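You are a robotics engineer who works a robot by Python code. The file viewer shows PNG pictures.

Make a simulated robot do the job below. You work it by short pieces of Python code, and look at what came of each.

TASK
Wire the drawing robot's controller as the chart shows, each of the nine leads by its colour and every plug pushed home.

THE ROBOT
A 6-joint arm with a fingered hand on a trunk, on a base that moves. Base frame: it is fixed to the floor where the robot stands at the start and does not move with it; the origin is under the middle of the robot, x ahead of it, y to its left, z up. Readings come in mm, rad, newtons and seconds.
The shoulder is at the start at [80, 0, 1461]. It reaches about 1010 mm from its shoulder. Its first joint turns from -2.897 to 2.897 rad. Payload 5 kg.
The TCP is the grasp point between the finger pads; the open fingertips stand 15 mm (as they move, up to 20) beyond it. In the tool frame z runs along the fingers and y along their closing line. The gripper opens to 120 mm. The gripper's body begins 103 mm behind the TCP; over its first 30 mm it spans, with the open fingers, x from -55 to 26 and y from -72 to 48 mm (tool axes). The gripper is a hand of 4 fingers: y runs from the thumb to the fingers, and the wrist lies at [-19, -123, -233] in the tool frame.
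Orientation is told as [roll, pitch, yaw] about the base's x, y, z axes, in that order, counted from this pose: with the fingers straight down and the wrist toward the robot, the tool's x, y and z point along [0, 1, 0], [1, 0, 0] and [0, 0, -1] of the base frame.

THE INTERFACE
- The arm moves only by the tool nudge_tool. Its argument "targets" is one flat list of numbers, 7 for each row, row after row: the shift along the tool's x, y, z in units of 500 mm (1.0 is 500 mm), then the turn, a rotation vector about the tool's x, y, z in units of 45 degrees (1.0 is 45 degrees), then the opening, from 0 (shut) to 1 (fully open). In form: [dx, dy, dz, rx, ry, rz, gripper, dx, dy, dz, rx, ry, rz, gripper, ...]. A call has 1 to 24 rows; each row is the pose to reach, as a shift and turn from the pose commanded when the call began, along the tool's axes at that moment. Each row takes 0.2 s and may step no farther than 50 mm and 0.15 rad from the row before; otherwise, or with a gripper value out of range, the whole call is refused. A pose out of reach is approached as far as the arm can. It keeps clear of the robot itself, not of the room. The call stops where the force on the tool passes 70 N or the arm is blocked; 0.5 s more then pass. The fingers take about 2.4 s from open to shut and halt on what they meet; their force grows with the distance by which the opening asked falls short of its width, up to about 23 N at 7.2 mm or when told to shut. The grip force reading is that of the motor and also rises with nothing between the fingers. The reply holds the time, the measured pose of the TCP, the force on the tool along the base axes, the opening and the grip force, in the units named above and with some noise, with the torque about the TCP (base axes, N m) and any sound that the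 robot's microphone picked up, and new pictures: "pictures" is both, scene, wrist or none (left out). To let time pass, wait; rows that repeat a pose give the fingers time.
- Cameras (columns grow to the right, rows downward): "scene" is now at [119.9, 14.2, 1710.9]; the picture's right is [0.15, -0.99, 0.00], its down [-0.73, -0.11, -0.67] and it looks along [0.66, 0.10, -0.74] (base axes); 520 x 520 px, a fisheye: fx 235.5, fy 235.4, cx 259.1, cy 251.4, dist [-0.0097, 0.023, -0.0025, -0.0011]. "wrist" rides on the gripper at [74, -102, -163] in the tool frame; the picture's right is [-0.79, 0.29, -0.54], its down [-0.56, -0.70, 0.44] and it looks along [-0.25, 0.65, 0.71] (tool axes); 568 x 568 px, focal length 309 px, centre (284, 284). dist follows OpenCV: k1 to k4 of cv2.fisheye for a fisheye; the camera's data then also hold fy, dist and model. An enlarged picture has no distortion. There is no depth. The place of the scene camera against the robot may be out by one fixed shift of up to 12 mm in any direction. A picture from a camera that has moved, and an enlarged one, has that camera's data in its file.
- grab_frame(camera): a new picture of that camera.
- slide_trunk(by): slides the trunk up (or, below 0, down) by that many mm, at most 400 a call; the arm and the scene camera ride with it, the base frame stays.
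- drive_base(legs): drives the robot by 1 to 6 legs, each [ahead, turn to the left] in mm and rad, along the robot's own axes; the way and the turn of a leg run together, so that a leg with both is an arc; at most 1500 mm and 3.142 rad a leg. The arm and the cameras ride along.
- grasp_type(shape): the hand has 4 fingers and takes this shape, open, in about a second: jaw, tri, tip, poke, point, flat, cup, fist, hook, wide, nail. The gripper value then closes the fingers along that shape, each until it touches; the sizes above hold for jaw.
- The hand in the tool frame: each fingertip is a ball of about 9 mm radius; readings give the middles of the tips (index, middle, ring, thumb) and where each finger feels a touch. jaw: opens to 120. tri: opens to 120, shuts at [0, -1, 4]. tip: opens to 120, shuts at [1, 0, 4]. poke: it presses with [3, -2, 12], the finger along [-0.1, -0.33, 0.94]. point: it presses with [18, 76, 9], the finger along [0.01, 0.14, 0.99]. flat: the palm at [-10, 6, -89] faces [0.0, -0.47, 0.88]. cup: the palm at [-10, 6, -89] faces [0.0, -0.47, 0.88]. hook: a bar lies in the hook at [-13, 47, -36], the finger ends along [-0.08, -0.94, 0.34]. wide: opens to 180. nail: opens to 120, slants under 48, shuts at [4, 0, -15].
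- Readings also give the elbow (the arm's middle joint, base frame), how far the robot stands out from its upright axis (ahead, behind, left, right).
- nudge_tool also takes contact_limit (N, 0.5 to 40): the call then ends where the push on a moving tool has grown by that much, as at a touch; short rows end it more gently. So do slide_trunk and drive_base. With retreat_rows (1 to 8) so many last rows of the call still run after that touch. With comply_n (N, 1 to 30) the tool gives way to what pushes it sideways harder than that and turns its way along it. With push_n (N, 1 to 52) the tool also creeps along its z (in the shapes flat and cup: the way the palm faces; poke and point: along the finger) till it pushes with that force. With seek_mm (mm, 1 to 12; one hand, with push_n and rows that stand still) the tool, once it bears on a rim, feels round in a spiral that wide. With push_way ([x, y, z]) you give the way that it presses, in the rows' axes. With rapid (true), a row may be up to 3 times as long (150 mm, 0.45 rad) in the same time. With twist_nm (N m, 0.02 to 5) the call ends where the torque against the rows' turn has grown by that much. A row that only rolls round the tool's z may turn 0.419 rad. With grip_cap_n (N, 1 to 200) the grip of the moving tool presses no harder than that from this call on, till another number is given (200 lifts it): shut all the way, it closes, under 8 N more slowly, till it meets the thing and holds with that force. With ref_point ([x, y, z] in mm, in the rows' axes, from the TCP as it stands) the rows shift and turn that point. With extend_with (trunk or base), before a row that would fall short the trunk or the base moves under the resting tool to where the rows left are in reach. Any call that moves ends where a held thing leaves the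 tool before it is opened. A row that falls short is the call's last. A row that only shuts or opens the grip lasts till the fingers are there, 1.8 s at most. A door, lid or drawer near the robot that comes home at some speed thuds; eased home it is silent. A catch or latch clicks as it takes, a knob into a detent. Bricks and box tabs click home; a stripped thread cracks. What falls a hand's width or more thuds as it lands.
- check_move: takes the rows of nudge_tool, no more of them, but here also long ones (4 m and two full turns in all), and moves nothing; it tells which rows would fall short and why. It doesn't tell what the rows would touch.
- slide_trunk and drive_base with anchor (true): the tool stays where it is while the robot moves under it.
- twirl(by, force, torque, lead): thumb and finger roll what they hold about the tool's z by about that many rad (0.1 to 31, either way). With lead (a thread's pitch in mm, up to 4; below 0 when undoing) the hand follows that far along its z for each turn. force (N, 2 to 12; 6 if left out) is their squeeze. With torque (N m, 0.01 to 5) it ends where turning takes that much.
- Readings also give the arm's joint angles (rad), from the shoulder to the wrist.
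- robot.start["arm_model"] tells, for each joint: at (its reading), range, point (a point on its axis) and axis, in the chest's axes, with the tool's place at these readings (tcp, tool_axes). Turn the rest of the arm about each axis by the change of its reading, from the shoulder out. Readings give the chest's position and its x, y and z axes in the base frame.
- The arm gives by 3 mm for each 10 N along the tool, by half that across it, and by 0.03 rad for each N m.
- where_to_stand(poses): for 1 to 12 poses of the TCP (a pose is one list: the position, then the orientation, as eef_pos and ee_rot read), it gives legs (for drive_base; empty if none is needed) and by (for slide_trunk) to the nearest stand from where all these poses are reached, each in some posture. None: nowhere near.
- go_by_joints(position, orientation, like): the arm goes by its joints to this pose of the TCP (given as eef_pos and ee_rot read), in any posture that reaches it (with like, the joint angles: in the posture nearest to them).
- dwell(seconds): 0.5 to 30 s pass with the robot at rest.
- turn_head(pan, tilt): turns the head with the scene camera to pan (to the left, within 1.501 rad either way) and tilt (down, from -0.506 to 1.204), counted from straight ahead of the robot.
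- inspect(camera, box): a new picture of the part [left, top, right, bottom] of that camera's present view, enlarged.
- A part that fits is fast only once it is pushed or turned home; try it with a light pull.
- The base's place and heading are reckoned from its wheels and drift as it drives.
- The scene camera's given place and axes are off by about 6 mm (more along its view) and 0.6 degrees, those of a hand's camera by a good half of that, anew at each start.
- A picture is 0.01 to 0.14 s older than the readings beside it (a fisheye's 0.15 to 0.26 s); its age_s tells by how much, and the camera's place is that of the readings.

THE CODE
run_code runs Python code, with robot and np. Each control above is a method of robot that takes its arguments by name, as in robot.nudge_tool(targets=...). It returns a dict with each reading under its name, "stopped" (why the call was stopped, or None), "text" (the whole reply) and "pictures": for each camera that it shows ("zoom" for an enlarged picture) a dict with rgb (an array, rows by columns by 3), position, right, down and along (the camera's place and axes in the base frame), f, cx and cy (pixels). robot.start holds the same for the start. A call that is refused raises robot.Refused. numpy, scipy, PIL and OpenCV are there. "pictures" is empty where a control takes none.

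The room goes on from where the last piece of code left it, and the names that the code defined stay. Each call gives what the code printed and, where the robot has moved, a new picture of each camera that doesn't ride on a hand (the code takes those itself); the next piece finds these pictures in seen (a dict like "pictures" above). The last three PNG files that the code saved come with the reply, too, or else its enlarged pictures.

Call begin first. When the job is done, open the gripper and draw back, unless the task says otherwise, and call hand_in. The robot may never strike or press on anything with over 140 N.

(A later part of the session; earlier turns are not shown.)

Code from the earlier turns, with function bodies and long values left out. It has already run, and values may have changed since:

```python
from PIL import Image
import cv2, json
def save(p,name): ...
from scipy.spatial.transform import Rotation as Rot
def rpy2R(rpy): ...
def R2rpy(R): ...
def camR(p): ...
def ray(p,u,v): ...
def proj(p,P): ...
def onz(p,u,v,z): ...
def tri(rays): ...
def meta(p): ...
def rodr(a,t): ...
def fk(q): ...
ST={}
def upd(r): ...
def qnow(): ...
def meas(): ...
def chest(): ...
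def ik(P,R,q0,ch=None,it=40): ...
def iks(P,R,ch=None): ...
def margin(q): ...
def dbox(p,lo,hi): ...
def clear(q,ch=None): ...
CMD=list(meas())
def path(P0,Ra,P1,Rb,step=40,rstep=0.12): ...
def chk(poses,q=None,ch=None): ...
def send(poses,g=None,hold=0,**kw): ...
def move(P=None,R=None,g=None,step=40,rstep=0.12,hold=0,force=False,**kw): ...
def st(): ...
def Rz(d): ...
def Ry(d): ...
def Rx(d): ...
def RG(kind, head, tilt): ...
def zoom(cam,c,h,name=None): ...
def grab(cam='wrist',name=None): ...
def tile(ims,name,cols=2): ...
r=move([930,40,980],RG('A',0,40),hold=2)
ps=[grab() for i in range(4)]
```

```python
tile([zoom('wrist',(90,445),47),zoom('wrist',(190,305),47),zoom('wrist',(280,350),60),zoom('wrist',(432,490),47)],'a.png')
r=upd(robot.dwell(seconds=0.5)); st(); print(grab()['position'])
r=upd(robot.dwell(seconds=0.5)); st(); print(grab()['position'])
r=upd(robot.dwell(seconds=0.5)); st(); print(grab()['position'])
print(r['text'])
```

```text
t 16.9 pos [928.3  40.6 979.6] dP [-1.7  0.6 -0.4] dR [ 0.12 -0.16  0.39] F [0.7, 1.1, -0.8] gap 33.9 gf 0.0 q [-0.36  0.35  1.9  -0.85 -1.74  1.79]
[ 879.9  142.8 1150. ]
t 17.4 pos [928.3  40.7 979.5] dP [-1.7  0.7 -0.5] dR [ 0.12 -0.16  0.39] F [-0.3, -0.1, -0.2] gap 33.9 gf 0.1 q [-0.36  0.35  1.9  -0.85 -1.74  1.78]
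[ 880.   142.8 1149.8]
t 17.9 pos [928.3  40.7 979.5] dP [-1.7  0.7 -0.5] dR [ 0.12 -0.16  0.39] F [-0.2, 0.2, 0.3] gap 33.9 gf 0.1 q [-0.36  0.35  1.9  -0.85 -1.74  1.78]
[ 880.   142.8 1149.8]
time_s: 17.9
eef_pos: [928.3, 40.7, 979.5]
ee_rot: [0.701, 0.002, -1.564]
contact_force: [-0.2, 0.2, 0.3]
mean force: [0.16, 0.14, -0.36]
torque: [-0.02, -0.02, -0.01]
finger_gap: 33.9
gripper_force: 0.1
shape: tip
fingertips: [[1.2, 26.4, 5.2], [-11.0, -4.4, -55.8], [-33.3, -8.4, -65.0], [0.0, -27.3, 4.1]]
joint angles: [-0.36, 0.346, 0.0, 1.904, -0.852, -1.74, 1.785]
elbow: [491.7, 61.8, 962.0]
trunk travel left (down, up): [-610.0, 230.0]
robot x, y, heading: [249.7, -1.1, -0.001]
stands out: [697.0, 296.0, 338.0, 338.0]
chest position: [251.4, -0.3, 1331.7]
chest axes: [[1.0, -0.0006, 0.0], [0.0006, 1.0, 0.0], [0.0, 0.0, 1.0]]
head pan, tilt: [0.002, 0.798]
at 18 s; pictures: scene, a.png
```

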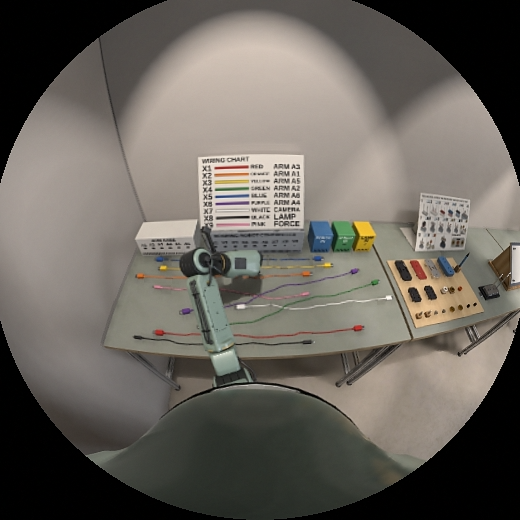

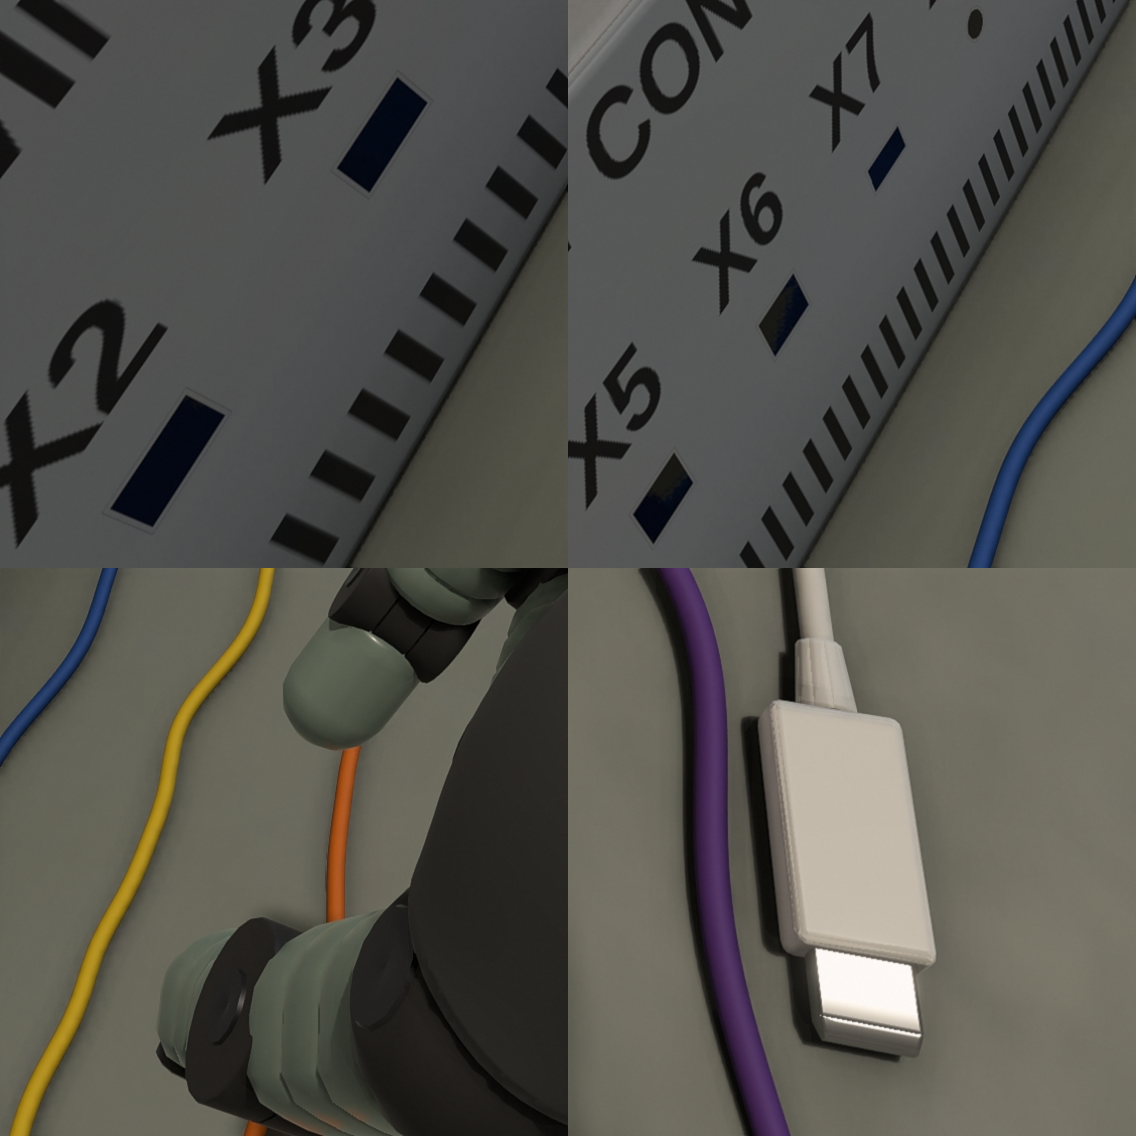

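```python
from scipy import ndimage as ndi
from scipy.optimize import least_squares
p=grab()
for uv in [(26,543),(71,473),(106,420),(134,376),(158,340),(178,310),(195,284)]: print(onz(p,*uv,902))
def zoomP(P,base,rad=25,cam='wrist',minh=47):
    uv=proj(base,P); N=base['rgb'].shape[0]
    d=(np.asarray(P)-base['position'])@camR(base)[:,2]
    if d<30 or uv.min()<8 or uv.max()>N-8: return None
    return zoom(cam,uv,max(minh,int(rad*base['f']/d)))
def rect(p,O,ex,ey,w,h,s=10):
    # rectified picture: columns along ex, rows along ey, centred on O
    a=(np.arange(int(w*s))+.5)/s-w/2;b=(np.arange(int(h*s))+.5)/s-h/2
    G=np.asarray(O,float)+a[None,:,None]*np.asarray(ex,float)+b[:,None,None]*np.asarray(ey,float)
    uv=(proj(p,G)+PIXOFF).astype(np.float32)
    return cv2.remap(np.asarray(p['rgb']).astype(np.uint8),uv[...,0],uv[...,1],cv2.INTER_LINEAR,borderValue=(128,128,128))
PIXOFF=-0.5
def findsock(p,P,w=30,h=22):
    im=rect(p,P,[0,-1,0],[0,0,-1],w,h); g=cv2.GaussianBlur(im.astype(np.float32).max(2)*0.0+im[...,1].astype(np.float32),(0,0),1.5)
    bg=np.percentile(g,70); lo=np.percentile(g,1); m=g<(bg+lo)/2
    L,n=ndi.label(m); best=None
    for i in range(1,n+1):
        yy,xx=np.nonzero(L==i)
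        if len(yy)<500 or xx.min()==0 or yy.min()==0 or xx.max()==m.shape[1]-1 or yy.max()==m.shape[0]-1: continue
        c=np.array([xx.mean()+.5,yy.mean()+.5])/10-[w/2,h/2]
        fill=len(yy)/(12*xx.std()*yy.std())
        if fill<0.93: continue
        if best is None or np.hypot(*c)<np.hypot(*best[0]): best=(c,xx.std()*12**.5/10,yy.std()*12**.5/10,fill)
    if best is None: return None,im
    c=best[0]; Q=np.asarray(P)+[0,-c[0],-c[1]]
    return dict(P=Q,uv=proj(p,Q),w=best[1],h=best[2],fill=best[3]),im
r=move([900,60,1010],RG('A',60,25),hold=2); st(); p2=grab(name='a.png')
```

```text
[1071.87  179.76  902.  ]
[1073.42  138.18  902.  ]
[1074.1    98.17  902.  ]
[1075.8    57.59  902.  ]
[1076.35   17.22  902.  ]
[1076.89  -22.63  902.  ]
[1077.84  -62.93  902.  ]
t 20.3 pos [ 900.8   60.1 1009.1] dP [ 0.8  0.1 -0.9] dR [-0.14  0.02 -0.02] F [-0.3, 0.4, -0.2] gap 33.9 gf 0.1 q [-0.05  0.34  2.16 -0.04 -1.75  0.7 ]
at 20 s; pictures: scene, a.png
```

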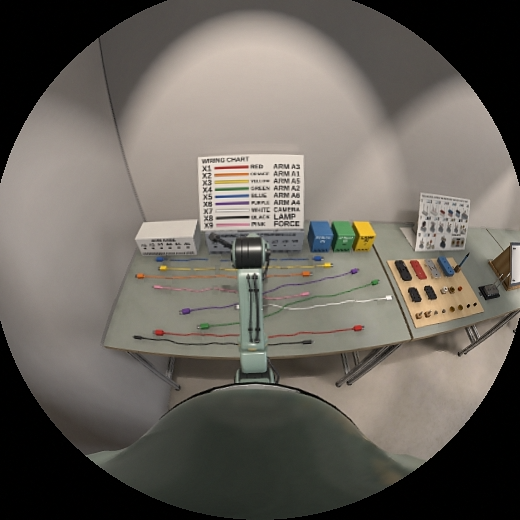

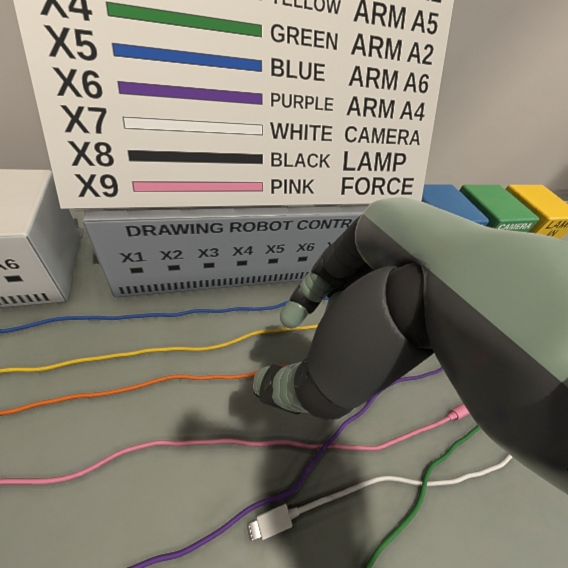

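```python
SK={}
for i,(a,b) in enumerate(zip([(26,543),(71,473),(106,420),(134,376),(158,340),(178,310)],[(136,270),(173,267),(209,265),(242,263),(273,260),(303,258)])):
    P,e=tri([ray(p,*a),ray(p2,*b)]); print(P,e); SK['X%d'%(i+1)]=P
d=(SK['X6']-SK['X1'])/5
for i in (7,8,9): SK['X%d'%i]=SK['X6']+d*(i-6)
SK['A6']=onz(p2,13,278,SK['X1'][2]); print(SK['A6'])
for i in range(1,6): SK['A%d'%i]=SK['A6']+np.array([0,40.*(6-i),0])
SK['FORCE']=np.array([1080,-268,901.]);SK['CAMERA']=np.array([1081,-372,901.]);SK['LAMP']=np.array([1082,-475,901.])
OBS=[]
def collect(names,show=None):
    b=grab(); ims=[]
    for n in names:
        z=zoomP(SK[n],b)
        if z is None: continue
        s,im=findsock(z,SK[n]); im=im.copy(); cv2.putText(im,n,(5,20),0,0.7,(0,255,0) if s else (255,0,0),2); ims.append(im)
        if s:
            OBS.append(dict(n=n,cam=meta(z),uv=s['uv'],w=s['w'],h=s['h'],q=qnow(),t=ST['time_s'])); print(n,(s['P']-SK[n]).round(1),round(s['w'],2),round(s['h'],2),round(s['fill'],2),end=' | ')
    print()
    return b,ims
b,ims=collect(list(SK)); tile(ims,'a.png',4)
```

```text
[1060.18  176.34  918.26] [1.27, 1.27]
[1061.51  137.78  918.39] [0.99, 0.99]
[1071.6    98.02  907.02] [1.46, 1.46]
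[1076.92   56.8   902.04] [1.08, 1.08]
[1075.96   17.26  904.76] [1.65, 1.65]
[1080.78  -25.85  899.94] [2.02, 2.02]
[1059.5   287.52  918.26]
X1 [ 0.  -1.9  0.2] 11.96 8.3 1.0 | X2 [ 0.  -1.7 -0.4] 11.93 8.26 1.0 | X3 [ 0.  -0.9  0.9] 12.29 8.57 1.0 | X4 [ 0.  -0.6  1. ] 12.45 8.68 1.0 | X5 [ 0.  -1.   0.1] 12.34 8.65 1.0 | X6 [ 0.  -0.3  0.6] 12.49 8.81 1.0 | A6 [ 0.  -0.1 -1.3] 12.41 8.66 1.0 |
at 20 s; pictures: a.png
```

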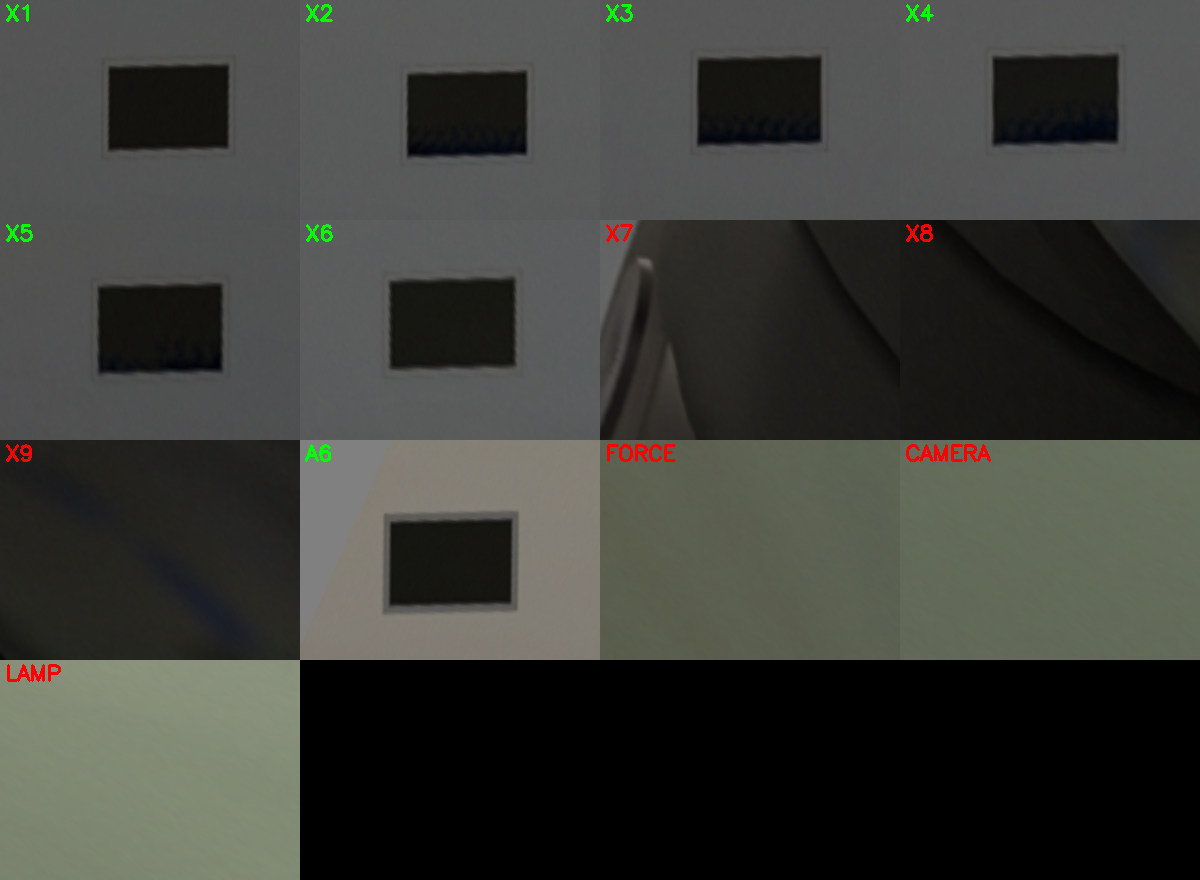

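```python
for o in OBS:
    SK[o['n']]=onz(o['cam'],*o['uv'],902)
d=(SK['X6']-SK['X1'])/5
for i in (7,8,9): SK['X%d'%i]=SK['X6']+d*(i-6)
for i in range(1,6): SK['A%d'%i]=SK['A6']+np.array([0,41.*(6-i),0])
print(SK)
AI=[]
for P,h,t in [((900,-80,1000),65,25),((960,-60,950),20,40),((980,-100,940),0,45),((980,40,940),0,45),((960,130,950),10,40),((920,150,960),90,20),((900,300,980),80,25),((920,350,970),50,30),((960,300,950),10,40)]:
    try: move(P,RG('A',h,t),hold=3)
    except Exception as e: print(P,e); continue
    b,ims=collect([n for n in SK if n[0] in 'XA']); AI.append(b)
tile([cv2.resize(np.asarray(b['rgb']),(380,380)) for b in AI],'a.png',3)
```

```text
{'X1': array([1075.48,  178.45,  902.  ]), 'X2': array([1076.34,  137.61,  902.  ]), 'X3': array([1077.11,   96.81,  902.  ]), 'X4': array([1077.89,   56.04,  902.  ]), 'X5': array([1078.65,   15.28,  902.  ]), 'X6': array([1079.43,  -25.43,  902.  ]), 'X7': array([1080.22,  -66.2 ,  902.  ]), 'X8': array([1081.01, -106.98,  902.  ]), 'X9': array([1081.8 , -147.75,  902.  ]), 'A6': array([1073.28,  297.27,  902.  ]), 'A1': array([1073.28,  502.27,  902.  ]), 'A2': array([1073.28,  461.27,  902.  ]), 'A3': array([1073.28,  420.27,  902.  ]), 'A4': array([1073.28,  379.27,  902.  ]), 'A5': array([1073.28,  338.27,  902.  ]), 'FORCE': array([1080., -268.,  901.]), 'CAMERA': array([1081., -372.,  901.]), 'LAMP': array([1082., -475.,  901.])}
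X1 [ 0.  -4.1  1.1] 12.81 8.76 1.0 | X2 [ 0.  -4.1  1.2] 12.76 8.78 1.0 | X3 [ 0.  -4.   1.3] 12.73 8.74 1.0 | X4 [ 0.  -3.9  1.4] 12.61 8.74 1.0 | X5 [ 0.  -3.8  1.5] 12.58 8.78 1.0 | X6 [ 0.  -3.7  1.6] 12.6 8.67 1.0 | X7 [ 0.  -3.4  1.7] 12.69 5.44 1.0 | X8 [ 0.  -3.1  1.8] 5.42 5.39 1.05 | X9 [ 0.  -2.9  1.9] 3.78 3.65 1.04 | 
X3 [ 0.  -3.  -0.2] 12.76 8.78 1.0 | X4 [ 0.  -3.2 -0.3] 12.66 8.78 1.0 | X5 [ 0.  -3.3 -0.3] 12.63 8.8 1.0 | X6 [ 0.  -3.3 -0.4] 12.55 8.77 1.0 | X7 [ 0.  -3.2 -0.5] 12.68 5.48 1.0 | X8 [ 0.  -2.8 -0.6] 5.38 5.42 1.05 | X9 [ 0.  -2.5 -0.7] 3.72 3.69 1.04 | 
X5 [ 0.  -5.3  1.3] 12.59 8.74 1.0 | X6 [ 0.  -5.1  1.2] 12.47 8.7 1.0 | X7 [ 0.  -4.7  1.1] 12.59 5.44 1.0 | X8 [ 0.  -4.2  1. ] 5.36 5.33 1.05 | X9 [ 0.  -3.6  0.9] 3.68 3.64 1.04 | 
X2 [ 0.  -0.  -0.6] 12.59 8.77 1.0 | X3 [ 0.   0.1 -0.6] 12.52 8.73 1.0 | X4 [ 0.   0.4 -0.6] 12.39 8.74 1.0 | X5 [ 0.   0.9 -0.6] 12.21 8.64 1.0 | X6 [ 0.   1.4 -0.6] 12.13 8.62 1.0 | X7 [ 0.   2.1 -0.7] 12.21 5.4 1.0 | X8 [ 0.   3.  -0.7] 5.12 5.24 1.05 | X9 [ 0.   4.1 -0.8] 3.55 3.62 1.04 | 
X1 [ 0.   2.1 -1.6] 12.59 8.75 1.0 | X2 [ 0.   2.2 -1.6] 12.54 8.81 1.0 | X3 [ 0.   2.2 -1.6] 12.39 8.74 1.0 | X4 [ 0.   2.4 -1.6] 12.33 8.76 1.0 | X5 [ 0.   2.7 -1.6] 12.18 8.75 1.0 | X6 [ 0.   3.1 -1.7] 12.03 8.64 1.0 | X7 [ 0.   3.6 -1.7] 12.07 5.38 1.0 | X8 [ 0.   4.3 -1.7] 5.12 5.32 1.05 | X9 [ 0.   5.1 -1.8] 3.53 3.68 1.04 | 
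X1 [0.  3.9 0.6] 12.59 8.76 1.0 | X2 [0.  7.  0.9] 6.45 8.42 0.99 | A6 [ 0.   3.5 -0.4] 13.07 9.07 1.0 | A2 [ 0.   6.8 -4.6] 13.42 9.22 1.0 | A3 [ 0.   5.5 -3.5] 13.31 9.19 1.0 | A4 [ 0.   4.6 -2.5] 13.24 9.13 1.0 | A5 [ 0.   3.8 -1.4] 13.1 9.1 1.0 | 
A6 [ 0.   6.3 -1.6] 12.88 9.14 1.0 | A3 [ 0.   7.5 -4.8] 13.09 9.18 1.0 | A4 [ 0.   6.8 -3.8] 13.11 9.19 1.0 | A5 [ 0.   6.4 -2.7] 13.03 9.17 1.0 | 
X6 [ 0.   8.  -1.9] 12.01 8.78 1.0 | X7 [ 0.   8.3 -1.9] 12.16 5.54 1.0 | X8 [ 0.   8.7 -1.9] 5.15 5.47 1.05 | X9 [ 0.   9.2 -1.8] 3.53 3.71 1.05 | A6 [ 0.   6.8 -2.6] 12.82 9.16 1.0 | A3 [ 0.   7.3 -5.3] 13.03 9.18 1.0 | A4 [ 0.   6.8 -4.4] 12.98 9.22 1.0 | A5 [ 0.   6.6 -3.5] 12.9 9.19 1.0 | 
X1 [ 0.   3.1 -5.2] 12.3 8.8 1.0 | X2 [ 0.   3.  -5.2] 12.23 8.78 1.0 | X3 [ 0.   3.1 -5.1] 12.11 8.72 1.0 | X4 [ 0.   3.1 -5.2] 11.87 8.74 1.0 | X5 [ 0.   3.3 -5.2] 11.76 8.71 1.0 | X6 [ 0.   3.6 -5.3] 11.55 8.65 1.0 | X7 [ 0.   3.8 -5.2] 11.73 5.34 1.0 | X8 [ 0.   4.5 -5.3] 4.97 5.49 1.05 | X9 [ 0.   5.  -5.4] 3.19 3.69 1.04 | A6 [ 0.   4.1 -5.2] 12.95 9.24 1.0 |
at 37 s; pictures: scene, a.png
```

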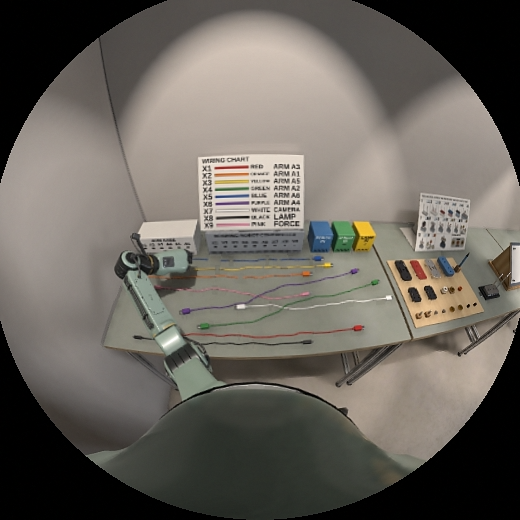

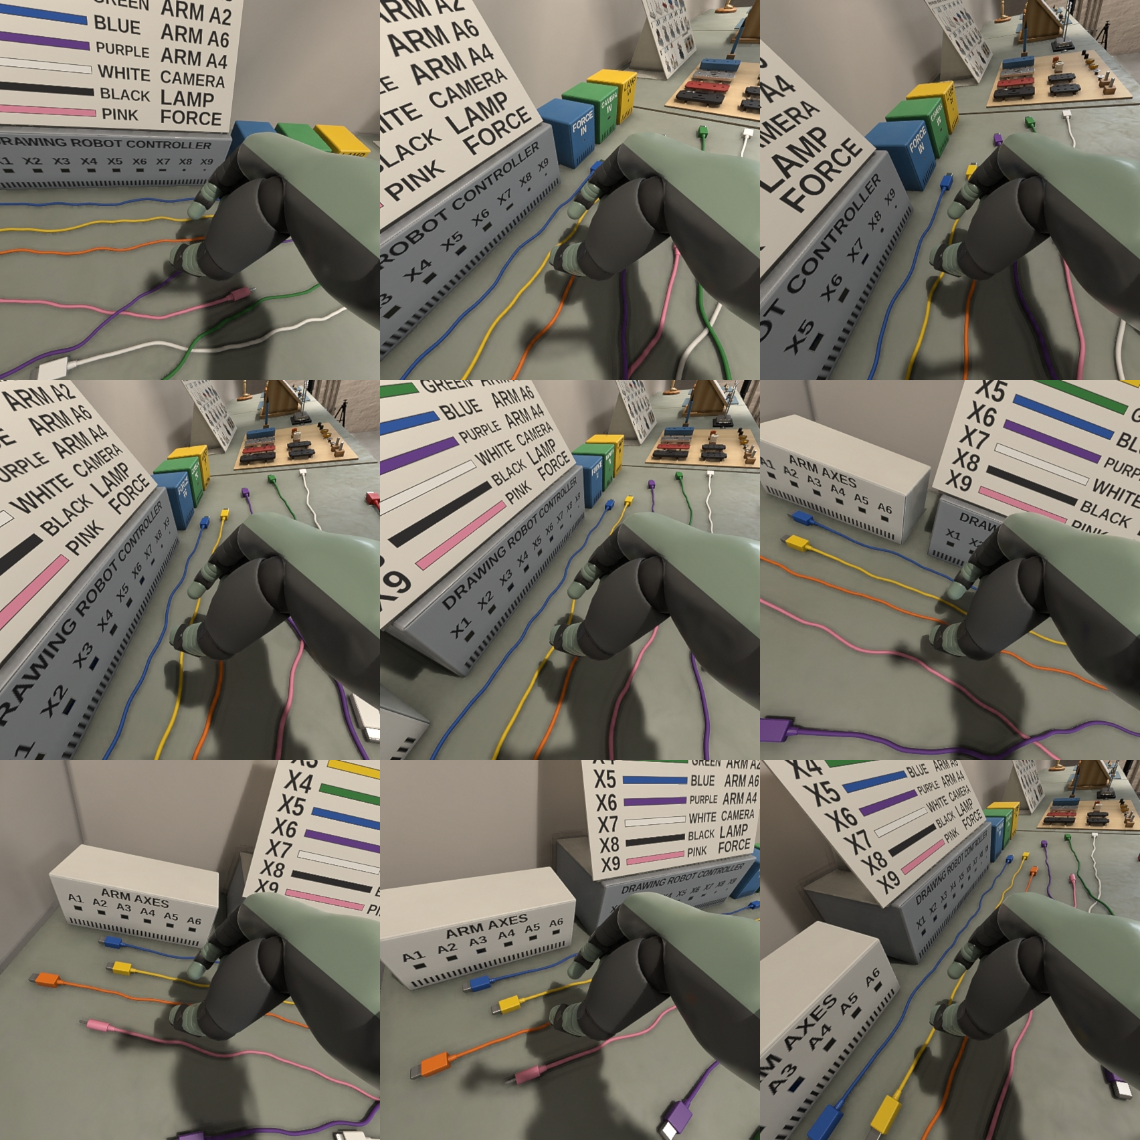

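```python
OBS=[o for o in OBS if not (o['n']=='X2' and o['w']<10)]
def corr(cam,he):
    R=camR(cam); c=dict(cam); c['position']=np.asarray(cam['position'])+R@he[:3]
    R2=R@Rot.from_rotvec(he[3:6]/1000).as_matrix(); c['right'],c['down'],c['along']=R2.T
    if len(he)>6: c['f']=cam['f']*(1+he[6]/1000)
    return c
def ba(obs,nhe=6,verbose=True):
    names=sorted({o['n'] for o in obs})
    def res(x):
        he=x[:nhe];out=[]
        for o in obs:
            P=x[nhe+3*names.index(o['n']):][:3]; c=corr(o['cam'],he)
            d=(P-c['position'])@c['along']
            out+=list((proj(c,P)-o['uv'])*d/c['f'])
        out+=list(he/50)
        for i,n in enumerate(names): out+=list((x[nhe+3*i:][:3]-SK[n])/300)
        return np.array(out)
    s=least_squares(res,np.r_[np.zeros(nhe),np.concatenate([SK[n] for n in names])])
    e=s.fun[:2*len(obs)].reshape(-1,2)
    if verbose:
        print('he',s.x[:nhe],'rms',e.std())
        for t in sorted({o['t'] for o in obs}):
            k=[i for i,o in enumerate(obs) if o['t']==t]; print(t,len(k),e[k].mean(0),e[k].std(0))
    return s.x[:nhe],{n:s.x[nhe+3*i:][:3] for i,n in enumerate(names)}
he,pts=ba(OBS); print(pts)
he,pts=ba(OBS,7); print(pts)
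```

```text
he [ 0.3   0.77 -9.72  4.25 -7.47 -4.5 ] rms 0.39246449803271344
20.3 7 [-0.37 -0.16] [0.28 0.18]
21.9 9 [0.37 0.16] [0.31 0.06]
24.3 7 [-0.37 -0.38] [0.23 0.09]
25.5 5 [-0.28  0.79] [0.14 0.1 ]
27.1 8 [ 0.42 -0.22] [0.06 0.1 ]
28.6 9 [0.46 0.08] [0.08 0.13]
31.7 6 [ 0.02 -0.01] [0.3  0.06]
33.4 4 [-0.59 -0.31] [0.07 0.08]
35.0 8 [0.42 0.3 ] [0.05 0.07]
37.0 10 [-0.54 -0.16] [0.15 0.13]
{'A2': array([1064.44,  471.12,  905.31]), 'A3': array([1068.99,  432.73,  902.59]), 'A4': array([1070.31,  390.87,  902.57]), 'A5': array([1071.75,  349.03,  902.48]), 'A6': array([1072.73,  307.28,  902.65]), 'X1': array([1076.53,  186.02,  902.39]), 'X2': array([1078.1 ,  144.3 ,  902.03]), 'X3': array([1079.39,  102.43,  901.82]), 'X4': array([1081.02,   60.34,  901.32]), 'X5': array([1082.83,   17.94,  900.69]), 'X6': array([1084.57,  -24.34,  900.19]), 'X7': array([1086.11,  -66.62,  899.96]), 'X8': array([1087.7 , -108.98,  899.52]), 'X9': array([1089.24, -151.38,  899.16])}
he [ 0.53  0.52 -9.19  3.43 -7.9  -4.63 -1.82] rms 0.3914691344674996
20.3 7 [-0.35 -0.16] [0.29 0.18]
21.9 9 [0.4  0.17] [0.29 0.06]
24.3 7 [-0.37 -0.37] [0.22 0.08]
25.5 5 [-0.31  0.79] [0.13 0.08]
27.1 8 [ 0.4  -0.21] [0.09 0.12]
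28.6 9 [0.46 0.08] [0.06 0.12]
31.7 6 [-0.01 -0.  ] [0.33 0.06]
33.4 4 [-0.6  -0.32] [0.08 0.08]
35.0 8 [0.39 0.3 ] [0.08 0.07]
37.0 10 [-0.52 -0.19] [0.14 0.14]
{'A2': array([1064.41,  471.11,  905.29]), 'A3': array([1068.94,  432.69,  902.59]), 'A4': array([1070.25,  390.82,  902.57]), 'A5': array([1071.7 ,  348.97,  902.47]), 'A6': array([1072.61,  307.23,  902.7 ]), 'X1': array([1076.42,  186.  ,  902.42]), 'X2': array([1078.  ,  144.27,  902.02]), 'X3': array([1079.32,  102.39,  901.77]), 'X4': array([1080.96,   60.3 ,  901.27]), 'X5': array([1082.81,   17.88,  900.6 ]), 'X6': array([1084.53,  -24.4 ,  900.11]), 'X7': array([1086.07,  -66.67,  899.88]), 'X8': array([1087.67, -109.04,  899.43]), 'X9': array([1089.21, -151.45,  899.07])}
at 37 s; pictures: none, as the robot has not moved
```

```python
HE=he[:6].copy(); SK.update(pts); SK['A1']=SK['A3']+(SK['A3']-SK['A5']); SK['A2']=SK['A3']+(SK['A3']-SK['A5'])/2
def collect(names):
    b=grab(); ims=[]; bc=corr(b,HE)
    for n in names:
        z=zoomP(SK[n],bc)
        if z is None: continue
        zc=corr(z,HE)
        s,im=findsock(zc,SK[n]); im=im.copy(); cv2.putText(im,n,(5,20),0,0.7,(0,255,0) if s else (255,0,0),2); ims.append(im)
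        if s:
            OBS.append(dict(n=n,cam=meta(z),uv=s['uv'],w=s['w'],h=s['h'],q=qnow(),t=ST['time_s'])); print(n,(s['P']-SK[n]).round(1)[1:],round(s['w'],1),round(s['h'],1),end=' | ')
    print()
    return b,ims
AI=[]
for P,R in [((930,420,960),RG('A',70,30)),((920,420,960),RG('A',110,20)),((900,300,960),RG('A',130,15)),((900,100,950),RG('A',140,10)),((900,-100,950),RG('B',-30,20)),((900,-150,930),Ry(-25)@RG('A',90,10)),((900,-330,950),Ry(-15)@RG('A',80,20)),((960,-420,950),RG('A',50,35)),((990,-400,940),RG('A',0,45)),((980,-280,940),RG('A',0,45))]:
    try: move(P,R,hold=4)
    except Exception as e: print(P,e); continue
    b,ims=collect(list(SK)); AI.append(b)
tile([cv2.resize(np.asarray(b['rgb']),(380,380)) for b in AI],'a.png',3)
```

```text
A1 [2.1 0.5] 13.3 9.3 | A2 [2.1 0.4] 13.2 9.3 | A3 [2.2 0.5] 13.1 9.2 | A4 [2.3 0.5] 13.1 9.3 | 
A1 [ 1.6 -0.7] 13.4 9.3 | A2 [ 1.8 -0.6] 13.3 9.2 | 
X3 [-0.7  0.6] 12.7 9.0 | A1 [-1.7 -2.4] 13.6 9.2 | A2 [-1.4 -2.2] 13.6 9.3 | A3 [-1.2 -2. ] 13.4 9.3 | 
X4 [1.  2.4] 13.0 9.0 | X5 [1.6 2.9] 12.9 9.0 | X6 [1.9 3.4] 12.9 9.0 | X7 [2.2 3.7] 13.1 5.7 | A6 [ 0.7 -0.4] 13.6 9.3 | A1 [ 1.1 -2.1] 14.1 9.4 | A2 [ 1.2 -1.8] 14.0 9.4 | A3 [ 1.2 -1.4] 13.9 9.4 | A4 [ 1.2 -1.1] 13.8 9.3 | A5 [ 1.3 -0.9] 13.7 9.2 | 
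X1 [-2.1 -3.5] 13.1 8.9 | X2 [-1.9 -3. ] 13.2 9.0 | X3 [-1.7 -2.5] 13.1 9.0 | A6 [-3.  -4.4] 13.8 9.3 | A1 [-5.9 -5.5] 13.8 9.2 | A2 [-5.  -5.3] 13.8 9.2 | A3 [-4.2 -5.1] 13.7 9.3 | A4 [-3.6 -4.9] 13.8 9.3 | A5 [-2.9 -4.6] 13.7 9.3 | FORCE [-0.7  5.8] 3.6 3.5 | 
X1 [ 0.9 -1.8] 13.3 9.0 | X2 [ 0.8 -1.5] 13.3 9.0 | X3 [ 0.7 -1.2] 13.2 9.0 | X4 [ 0.9 -0.9] 13.2 9.0 | X5 [ 1.5 -0.4] 13.1 9.0 | X6 [ 1.7 -0.1] 13.2 9.0 | X7 [1.7 0. ] 13.3 5.7 | X8 [1.9 0.3] 5.7 5.6 | X9 [1.9 0.6] 4.0 3.8 | 
X6 [ 1.6 -0. ] 13.4 9.1 | X7 [1.8 0.1] 13.6 5.7 | X8 [2.3 0.4] 5.8 5.6 | X9 [2.5 0.6] 4.0 3.8 | FORCE [-4.6  6.4] 3.6 3.5 | 


X9 [ 1.9 -1.3] 4.1 3.9 |
at 59 s; pictures: scene, a.png
```

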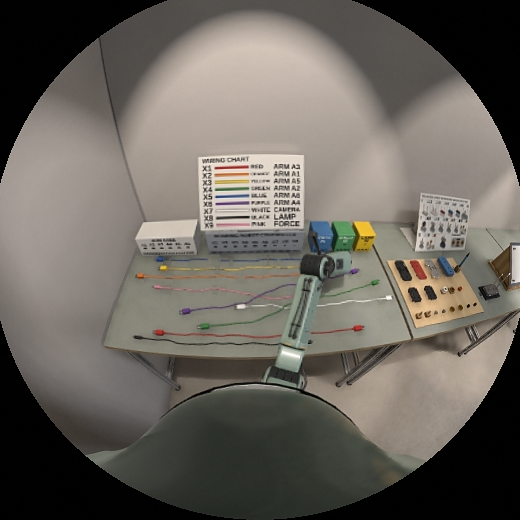

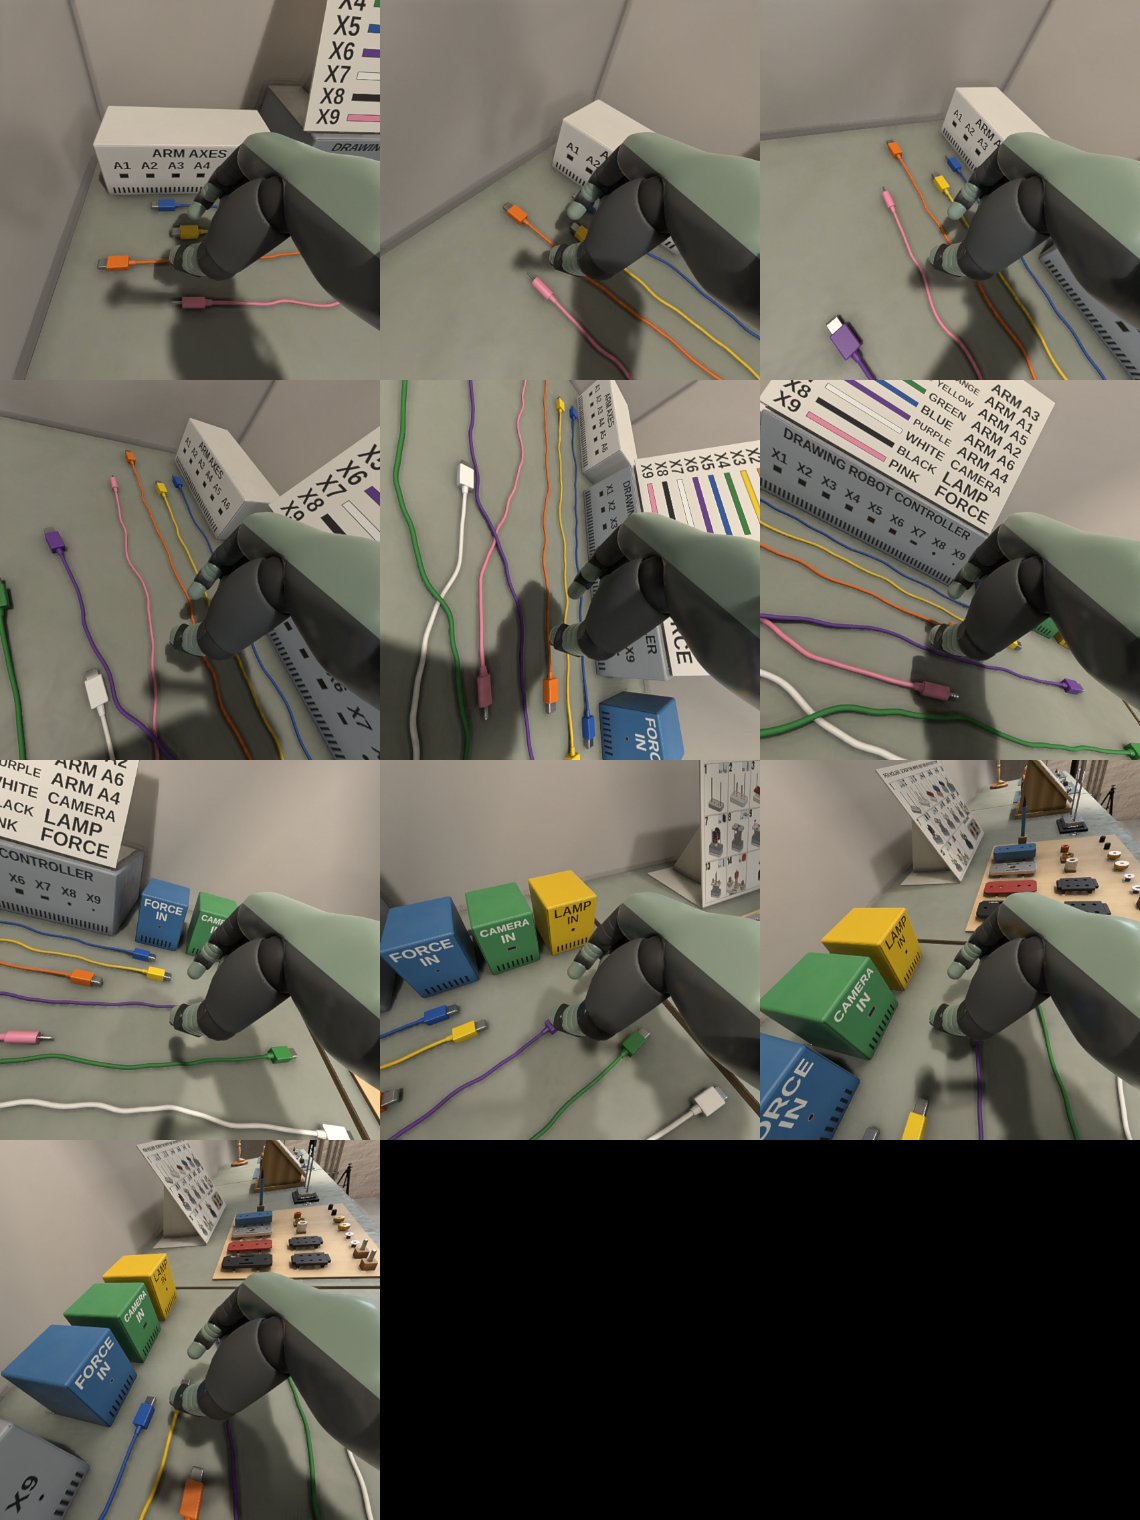

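```python
he,pts=ba([o for o in OBS if o['n'][0] in 'XA']); print(pts)
def rows(x):
    o={}
    for k,(pre,n) in enumerate([('X',9),('A',6)]):
        x0,y0,z0,yaw,pitch=x[5*k:5*k+5]
        for i in range(n): o['%s%d'%(pre,i+1)]=np.array([x0+np.sin(np.radians(yaw))*pitch*i,y0-np.cos(np.radians(yaw))*pitch*i,z0])
    return o
def ba2(obs):
    ts=sorted({o['t'] for o in obs})
    def res(x):
        he=x[:6];S=rows(x[6:16]);out=[]
        for o in obs:
            c=corr(corr(o['cam'],he),x[16+6*ts.index(o['t']):][:6]); P=S[o['n']]
            d=np.linalg.norm(P-c['position'])
            out+=list((proj(c,P)-o['uv'])*(P-c['position']).dot(c['along'])/c['f']/0.05)
        out+=list(x[16:]/np.tile([.4,.4,.4,1,1,1],len(ts)))
        return np.array(out)
    s=least_squares(res,np.r_[np.zeros(6),1076,186,902,2,42,1066,516,902,2,42,np.zeros(6*len(ts))])
    print(s.x[:6],s.x[6:16],'rms',s.fun[:2*len(obs)].std()*0.05); print(s.x[16:].reshape(-1,6))
    return s.x
xx=ba2([o for o in OBS if o['n'][0] in 'XA'])
```

```text
he [-1.39  4.87 -7.54 12.27 -3.42 -1.89] rms 0.7190458990908335
20.3 7 [-0.47 -0.07] [0.18 0.26]
21.9 9 [-0.11  0.18] [0.2  0.19]
24.3 7 [-0.5  -0.52] [0.19 0.09]
25.5 5 [-0.23  0.94] [0.17 0.31]
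27.1 8 [ 0.82 -0.68] [0.18 0.27]
28.6 9 [ 0.66 -0.23] [0.1  0.07]
31.7 6 [0.17 0.25] [0.28 0.1 ]
33.4 4 [-0.94 -0.35] [0.21 0.1 ]
35.0 8 [-0.29  0.18] [0.27 0.1 ]
37.0 10 [-0.85  0.19] [0.17 0.27]
39.7 4 [1.02 0.04] [0.41 0.09]
41.8 2 [ 0.45 -0.43] [0.03 0.03]
43.5 4 [-0.25 -1.87] [0.48 0.37]
45.6 10 [-0.03  1.79] [0.25 0.57]
47.5 9 [ 0.38 -1.19] [0.2  0.17]
50.4 9 [0.57 0.26] [0.17 0.23]
52.3 4 [-0.4   0.14] [0.17 0.1 ]
58.6 1 [-0.63  0.03] [0. 0.]
{'A1': array([1069.02,  518.76,  898.56]), 'A2': array([1070.24,  476.61,  898.61]), 'A3': array([1070.99,  433.47,  899.18]), 'A4': array([1072.33,  391.68,  899.28]), 'A5': array([1073.09,  349.07,  899.73]), 'A6': array([1074.19,  307.02,  899.7 ]), 'X1': array([1077.65,  185.55,  899.52]), 'X2': array([1079.14,  143.74,  899.38]), 'X3': array([1080.08,  101.69,  899.36]), 'X4': array([1081.28,   60.11,  899.77]), 'X5': array([1082.75,   17.89,  899.53]), 'X6': array([1084.08,  -24.1 ,  899.5 ]), 'X7': array([1085.34,  -66.  ,  899.56]), 'X8': array([1086.5 , -108.1 ,  899.51]), 'X9': array([1087.71, -150.21,  899.41])}
[-1.23  3.89 -8.09 10.73 -3.06 -1.89] [1077.87  185.39  899.9     1.63   41.98 1068.4   517.44  899.88    1.64   42.03] rms 0.0226900827544426
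[[-0.11  0.02  0.02  0.49 -0.54 -2.04]
 [-0.3   0.15  0.38 -0.27  0.51 -0.79]
 [-0.47 -0.14  0.58  0.91 -0.25 -0.06]
 [ 0.29  0.37 -0.57 -0.57 -0.39 -1.  ]
 [ 0.76 -0.66 -0.62  0.57  0.82  0.08]
 [ 0.36 -0.28  0.17 -0.09  0.61  0.36]
 [-0.15  0.11  0.68 -0.37 -0.54  0.32]
 [-0.68 -0.11  0.19  0.16 -1.65  0.76]
 [-0.29  0.24 -0.51 -0.39 -0.45 -0.  ]
 [-0.67 -0.03 -0.23 -0.36 -1.01  0.81]
 [ 0.75  0.04  0.5  -0.22  1.73  0.56]
 [ 0.62  0.08 -0.14 -0.13  1.35  0.05]
 [-0.32 -0.92 -0.78  1.61 -0.01 -0.87]
 [-0.29  0.84  0.25 -1.88 -0.15  1.97]
 [ 0.15 -0.23 -0.12  1.34  0.5   0.14]
 [ 0.39  0.24  0.64 -0.3   0.42 -0.37]
 [ 0.14  0.33 -0.32 -0.49 -0.66 -0.15]
 [-0.19 -0.05 -0.09 -0.02 -0.29  0.22]]
at 59 s; pictures: none, as the robot has not moved
```

```python
HE=xx[:6].copy(); SK.update(rows(xx[6:16])); YAW=1.635
NF=Rz(YAW)@[1,0,0.]; LF=Rz(YAW)@[0,1,0.]; UP=np.array([0,0,1.])
def onface(p,u,v):
    o,d=ray(p,u,v); return o+d*((SK['X1']-o)@NF)/(d@NF)
b=corr(AI[7],HE); k=568/380
for n,uv in [('FORCE',(437-380,971-760)),('CAMERA',(512-380,949-760)),('LAMP',(572-380,930-760))]:
    SK[n]=onface(b,uv[0]*k,uv[1]*k); print(n,SK[n])
b,ims=collect(['FORCE','CAMERA','LAMP'])
move([850,-100,1050],RG('A',40,35))
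sc=grab('scene'); print(meta(sc))
P=np.array([750,40,1260.]); x=sc['position']-P; x[1]=0; x/=np.linalg.norm(x); z=np.array([0,1,0.]); Rv=np.array([x,np.cross(z,x),z]).T
print(chk(path(*CMD,P,Rv)))
```

```text
FORCE [1090.89 -270.56  899.07]
CAMERA [1093.91 -376.48  897.46]
LAMP [1096.83 -478.92  899.01]
FORCE [-1.6  0.6] 3.7 3.6 | CAMERA [-0.5  2.4] 12.7 5.5 | LAMP [-2.8  1. ] 5.4 5.6 | 
{'position': array([ 373.7,   -0.3, 1584.6]), 'right': array([ 0., -1., -0.]), 'down': array([-0.72, -0.  , -0.7 ]), 'along': array([ 0.7 ,  0.  , -0.72]), 'f': 235.5, 'cx': 259.1, 'cy': 251.4, 'fy': 235.4, 'dist': array([-0.01,  0.02, -0.  , -0.  ]), 'model': 'fisheye', 'age_s': 0.198}
{'q': array([ 0.5 ,  0.24,  2.11,  1.95, -1.27, -0.02]), 'margin': 0.11, 'clear': (84, 'table', 8), 'jump': np.float64(0.14), 'err': np.float64(0.0)}
at 60 s; pictures: scene, 281_zoom.png, 282_zoom.png, 283_zoom.png
```

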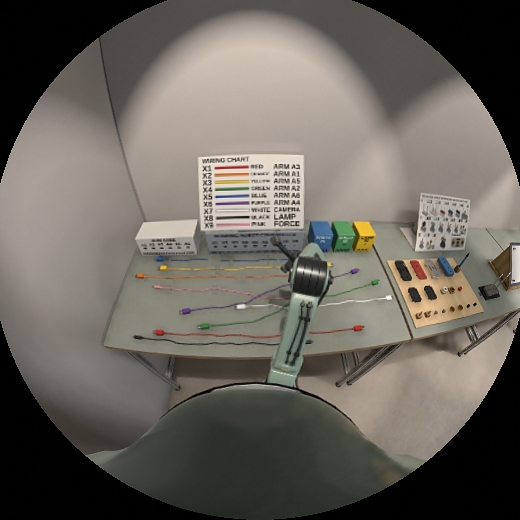

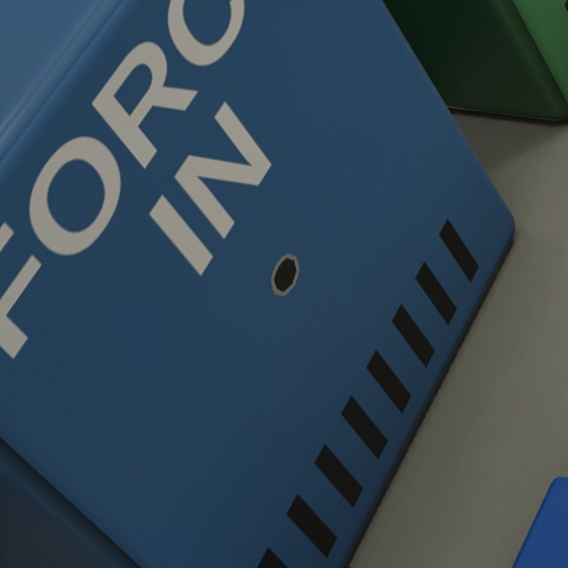

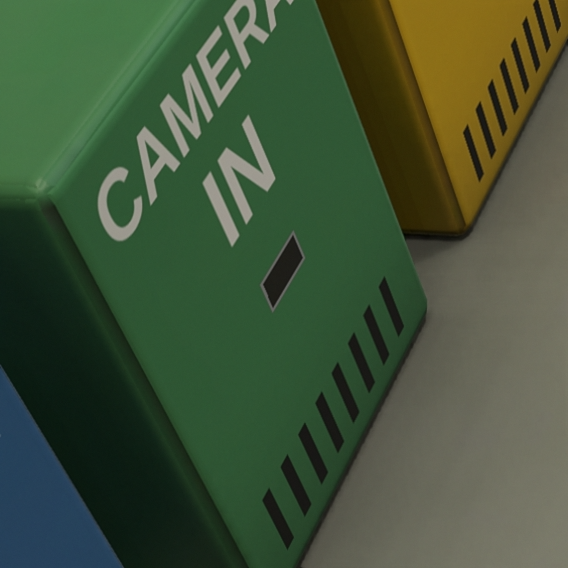

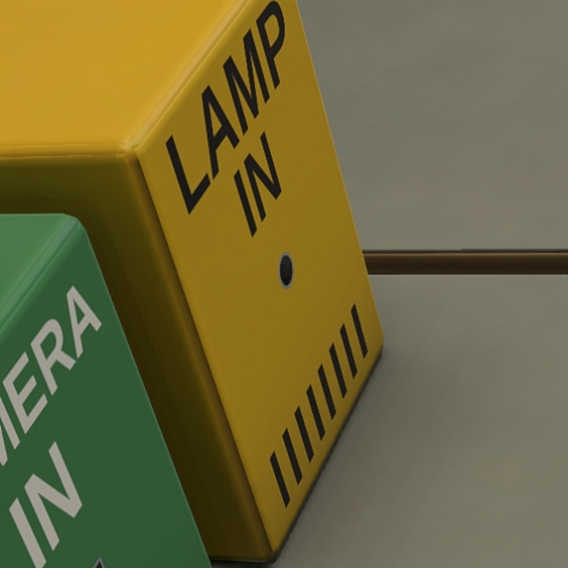

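```python
for o in OBS[-3:]: SK[o['n']]=onface(corr(o['cam'],HE),*o['uv']); print(SK[o['n']])
move(P,Rv,g=0.19,hold=5); st(); print(ST['fingertips'])
def projs(p,P):
    q=(np.asarray(P,float)-p['position'])@camR(p)
    if p.get('model')!='fisheye': return proj(p,P)
    r=np.hypot(q[0],q[1]);t=np.arctan2(r,q[2]);k=p['dist'];td=t*(1+k[0]*t**2+k[1]*t**4+k[2]*t**6+k[3]*t**8)
    return np.array([p['cx']+p['f']*td*q[0]/r,p['cy']+p['f']*td*q[1]/r])
def szoom(P,h=43,name=None):
    sc=grab('scene'); return zoom('scene',projs(sc,P),h,name)
def grid(im,w,h,s,step=10):
    im=im.copy()
    for a in np.arange(-(w//2//step)*step,w/2,step):
        x=int((a+w/2)*s); cv2.line(im,(x,0),(x,im.shape[0]),(255,255,0) if a==0 else (0,200,255),1); cv2.putText(im,'%d'%a,(x+2,12),0,0.4,(255,255,255),1)
    for a in np.arange(-(h//2//step)*step,h/2,step):
        y=int((a+h/2)*s); cv2.line(im,(0,y),(im.shape[1],y),(255,255,0) if a==0 else (0,200,255),1); cv2.putText(im,'%d'%a,(2,y-2),0,0.4,(255,255,255),1)
    return im
Pm,Rm=meas(); z=szoom(Pm+Rm@[0,0,-40],48)
im=rect(z,Pm+Rm@[0,0,-50],Rm[:,1],Rm[:,2],180,160,5); im=(255*(im/255.)**0.6).astype(np.uint8)
Image.fromarray(grid(im,180,160,5)).save('a.png')
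```

```text
[1090.93 -272.18  899.59]
[1093.93 -377.03  899.8 ]
[1096.92 -481.9   899.96]
t 64.5 pos [ 749.    39.7 1260.1] dP [-1.  -0.3  0.1] dR [ 0.08  0.06 -0.19] F [-0.5, 1.0, -0.2] gap 20.0 gf 0.0 q [ 0.5   0.23  2.11  1.95 -1.27 -0.02]
[[0.8, 21.0, 3.8], [-11.0, -4.4, -55.8], [-33.2, -8.1, -65.8], [0.1, -21.0, 3.9]]
at 65 s; pictures: scene, a.png
```

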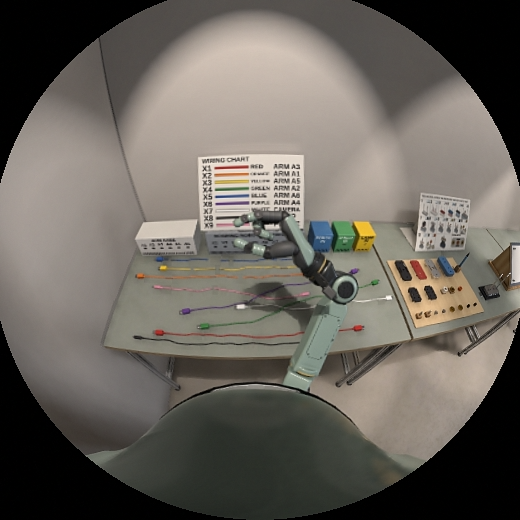

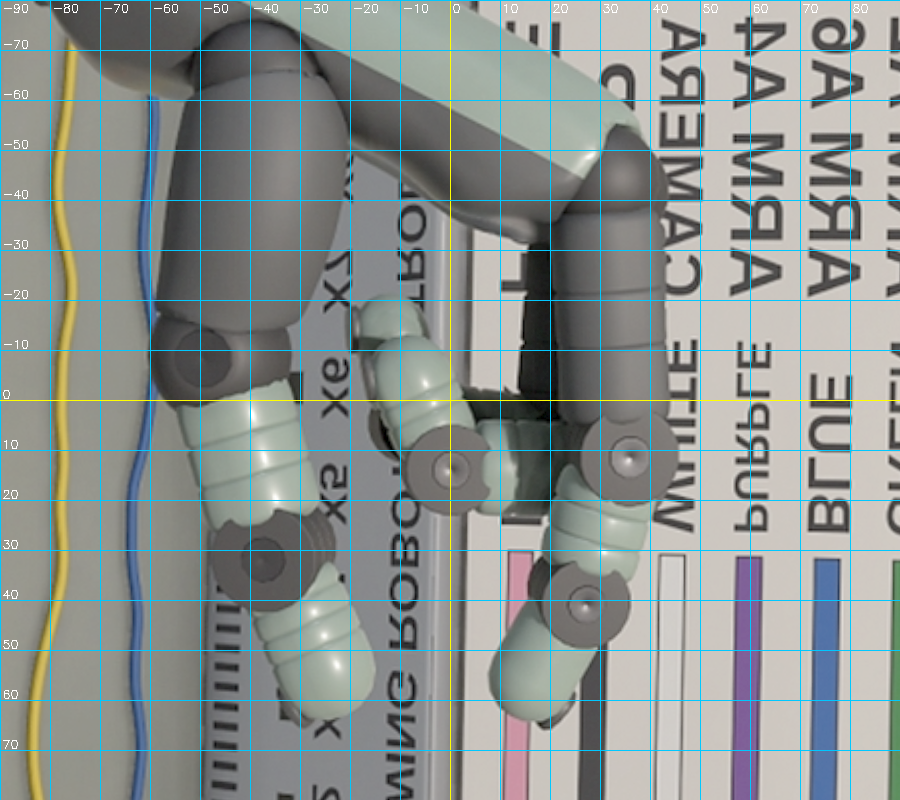

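```python
def wz(P,rad=32,b=None):
    b=corr(grab(),HE) if b is None else b
    z=zoomP(P,b,rad); return None if z is None else corr(z,HE)
move([800,150,1080],RG('A',90,25),g=0.35)
PV=[]
P0=np.array([772,268,862.])
for d,h,t in [((0,-60,50),90,40),((-60,-20,40),45,30),((40,-60,40),130,20),((-60,40,50),10,40)]:
    try: move(P0+d,RG('A',h,t),hold=4)
    except Exception as e: print(e); continue
    PV.append(wz(P0,38))
tile(PV,'a.png')
```

```text
Traceback (most recent call last):
  File "code20", line 5, in <module>
    move([800,150,1080],RG('A',90,25),g=0.35)
    ~~~~^^^^^^^^^^^^^^^^^^^^^^^^^^^^^^^^^^^^^
  File "code7", line 73, in move
    if c['margin']<0.02 or c['clear'][0]<0 or c['err']>2e-3 or c['jump']>0.8: raise Exception('path: %s'%c)
                                                                              ^^^^^^^^^^^^^^^^^^^^^^^^^^^^^
Exception: path: {'q': array([-0.1 ,  0.42,  2.39,  0.32, -2.06,  0.51]), 'margin': -0.06, 'clear': (67, 'table', 4), 'jump': np.float64(0.16), 'err': np.float64(0.0)}
at 65 s; pictures: none, as the robot has not moved
```

```python
move([820,150,1000],RG('A',90,35),g=0.35)
PV=[]
P0=np.array([772,268,862.])
for d,h,t in [((0,-60,50),90,40),((-60,-20,40),45,30),((40,-60,40),130,20),((-60,40,50),10,40)]:
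    try: move(P0+d,RG('A',h,t),hold=4)
    except Exception as e: print(e); continue
    PV.append(wz(P0,38))
tile(PV,'a.png')
```

```text
path: {'q': array([-1.11,  0.24,  1.85, -1.05, -2.05,  2.21]), 'margin': -0.04, 'clear': (59, 'table', 9), 'jump': np.float64(0.18), 'err': np.float64(0.0001)}
at 75 s; pictures: scene, a.png
```

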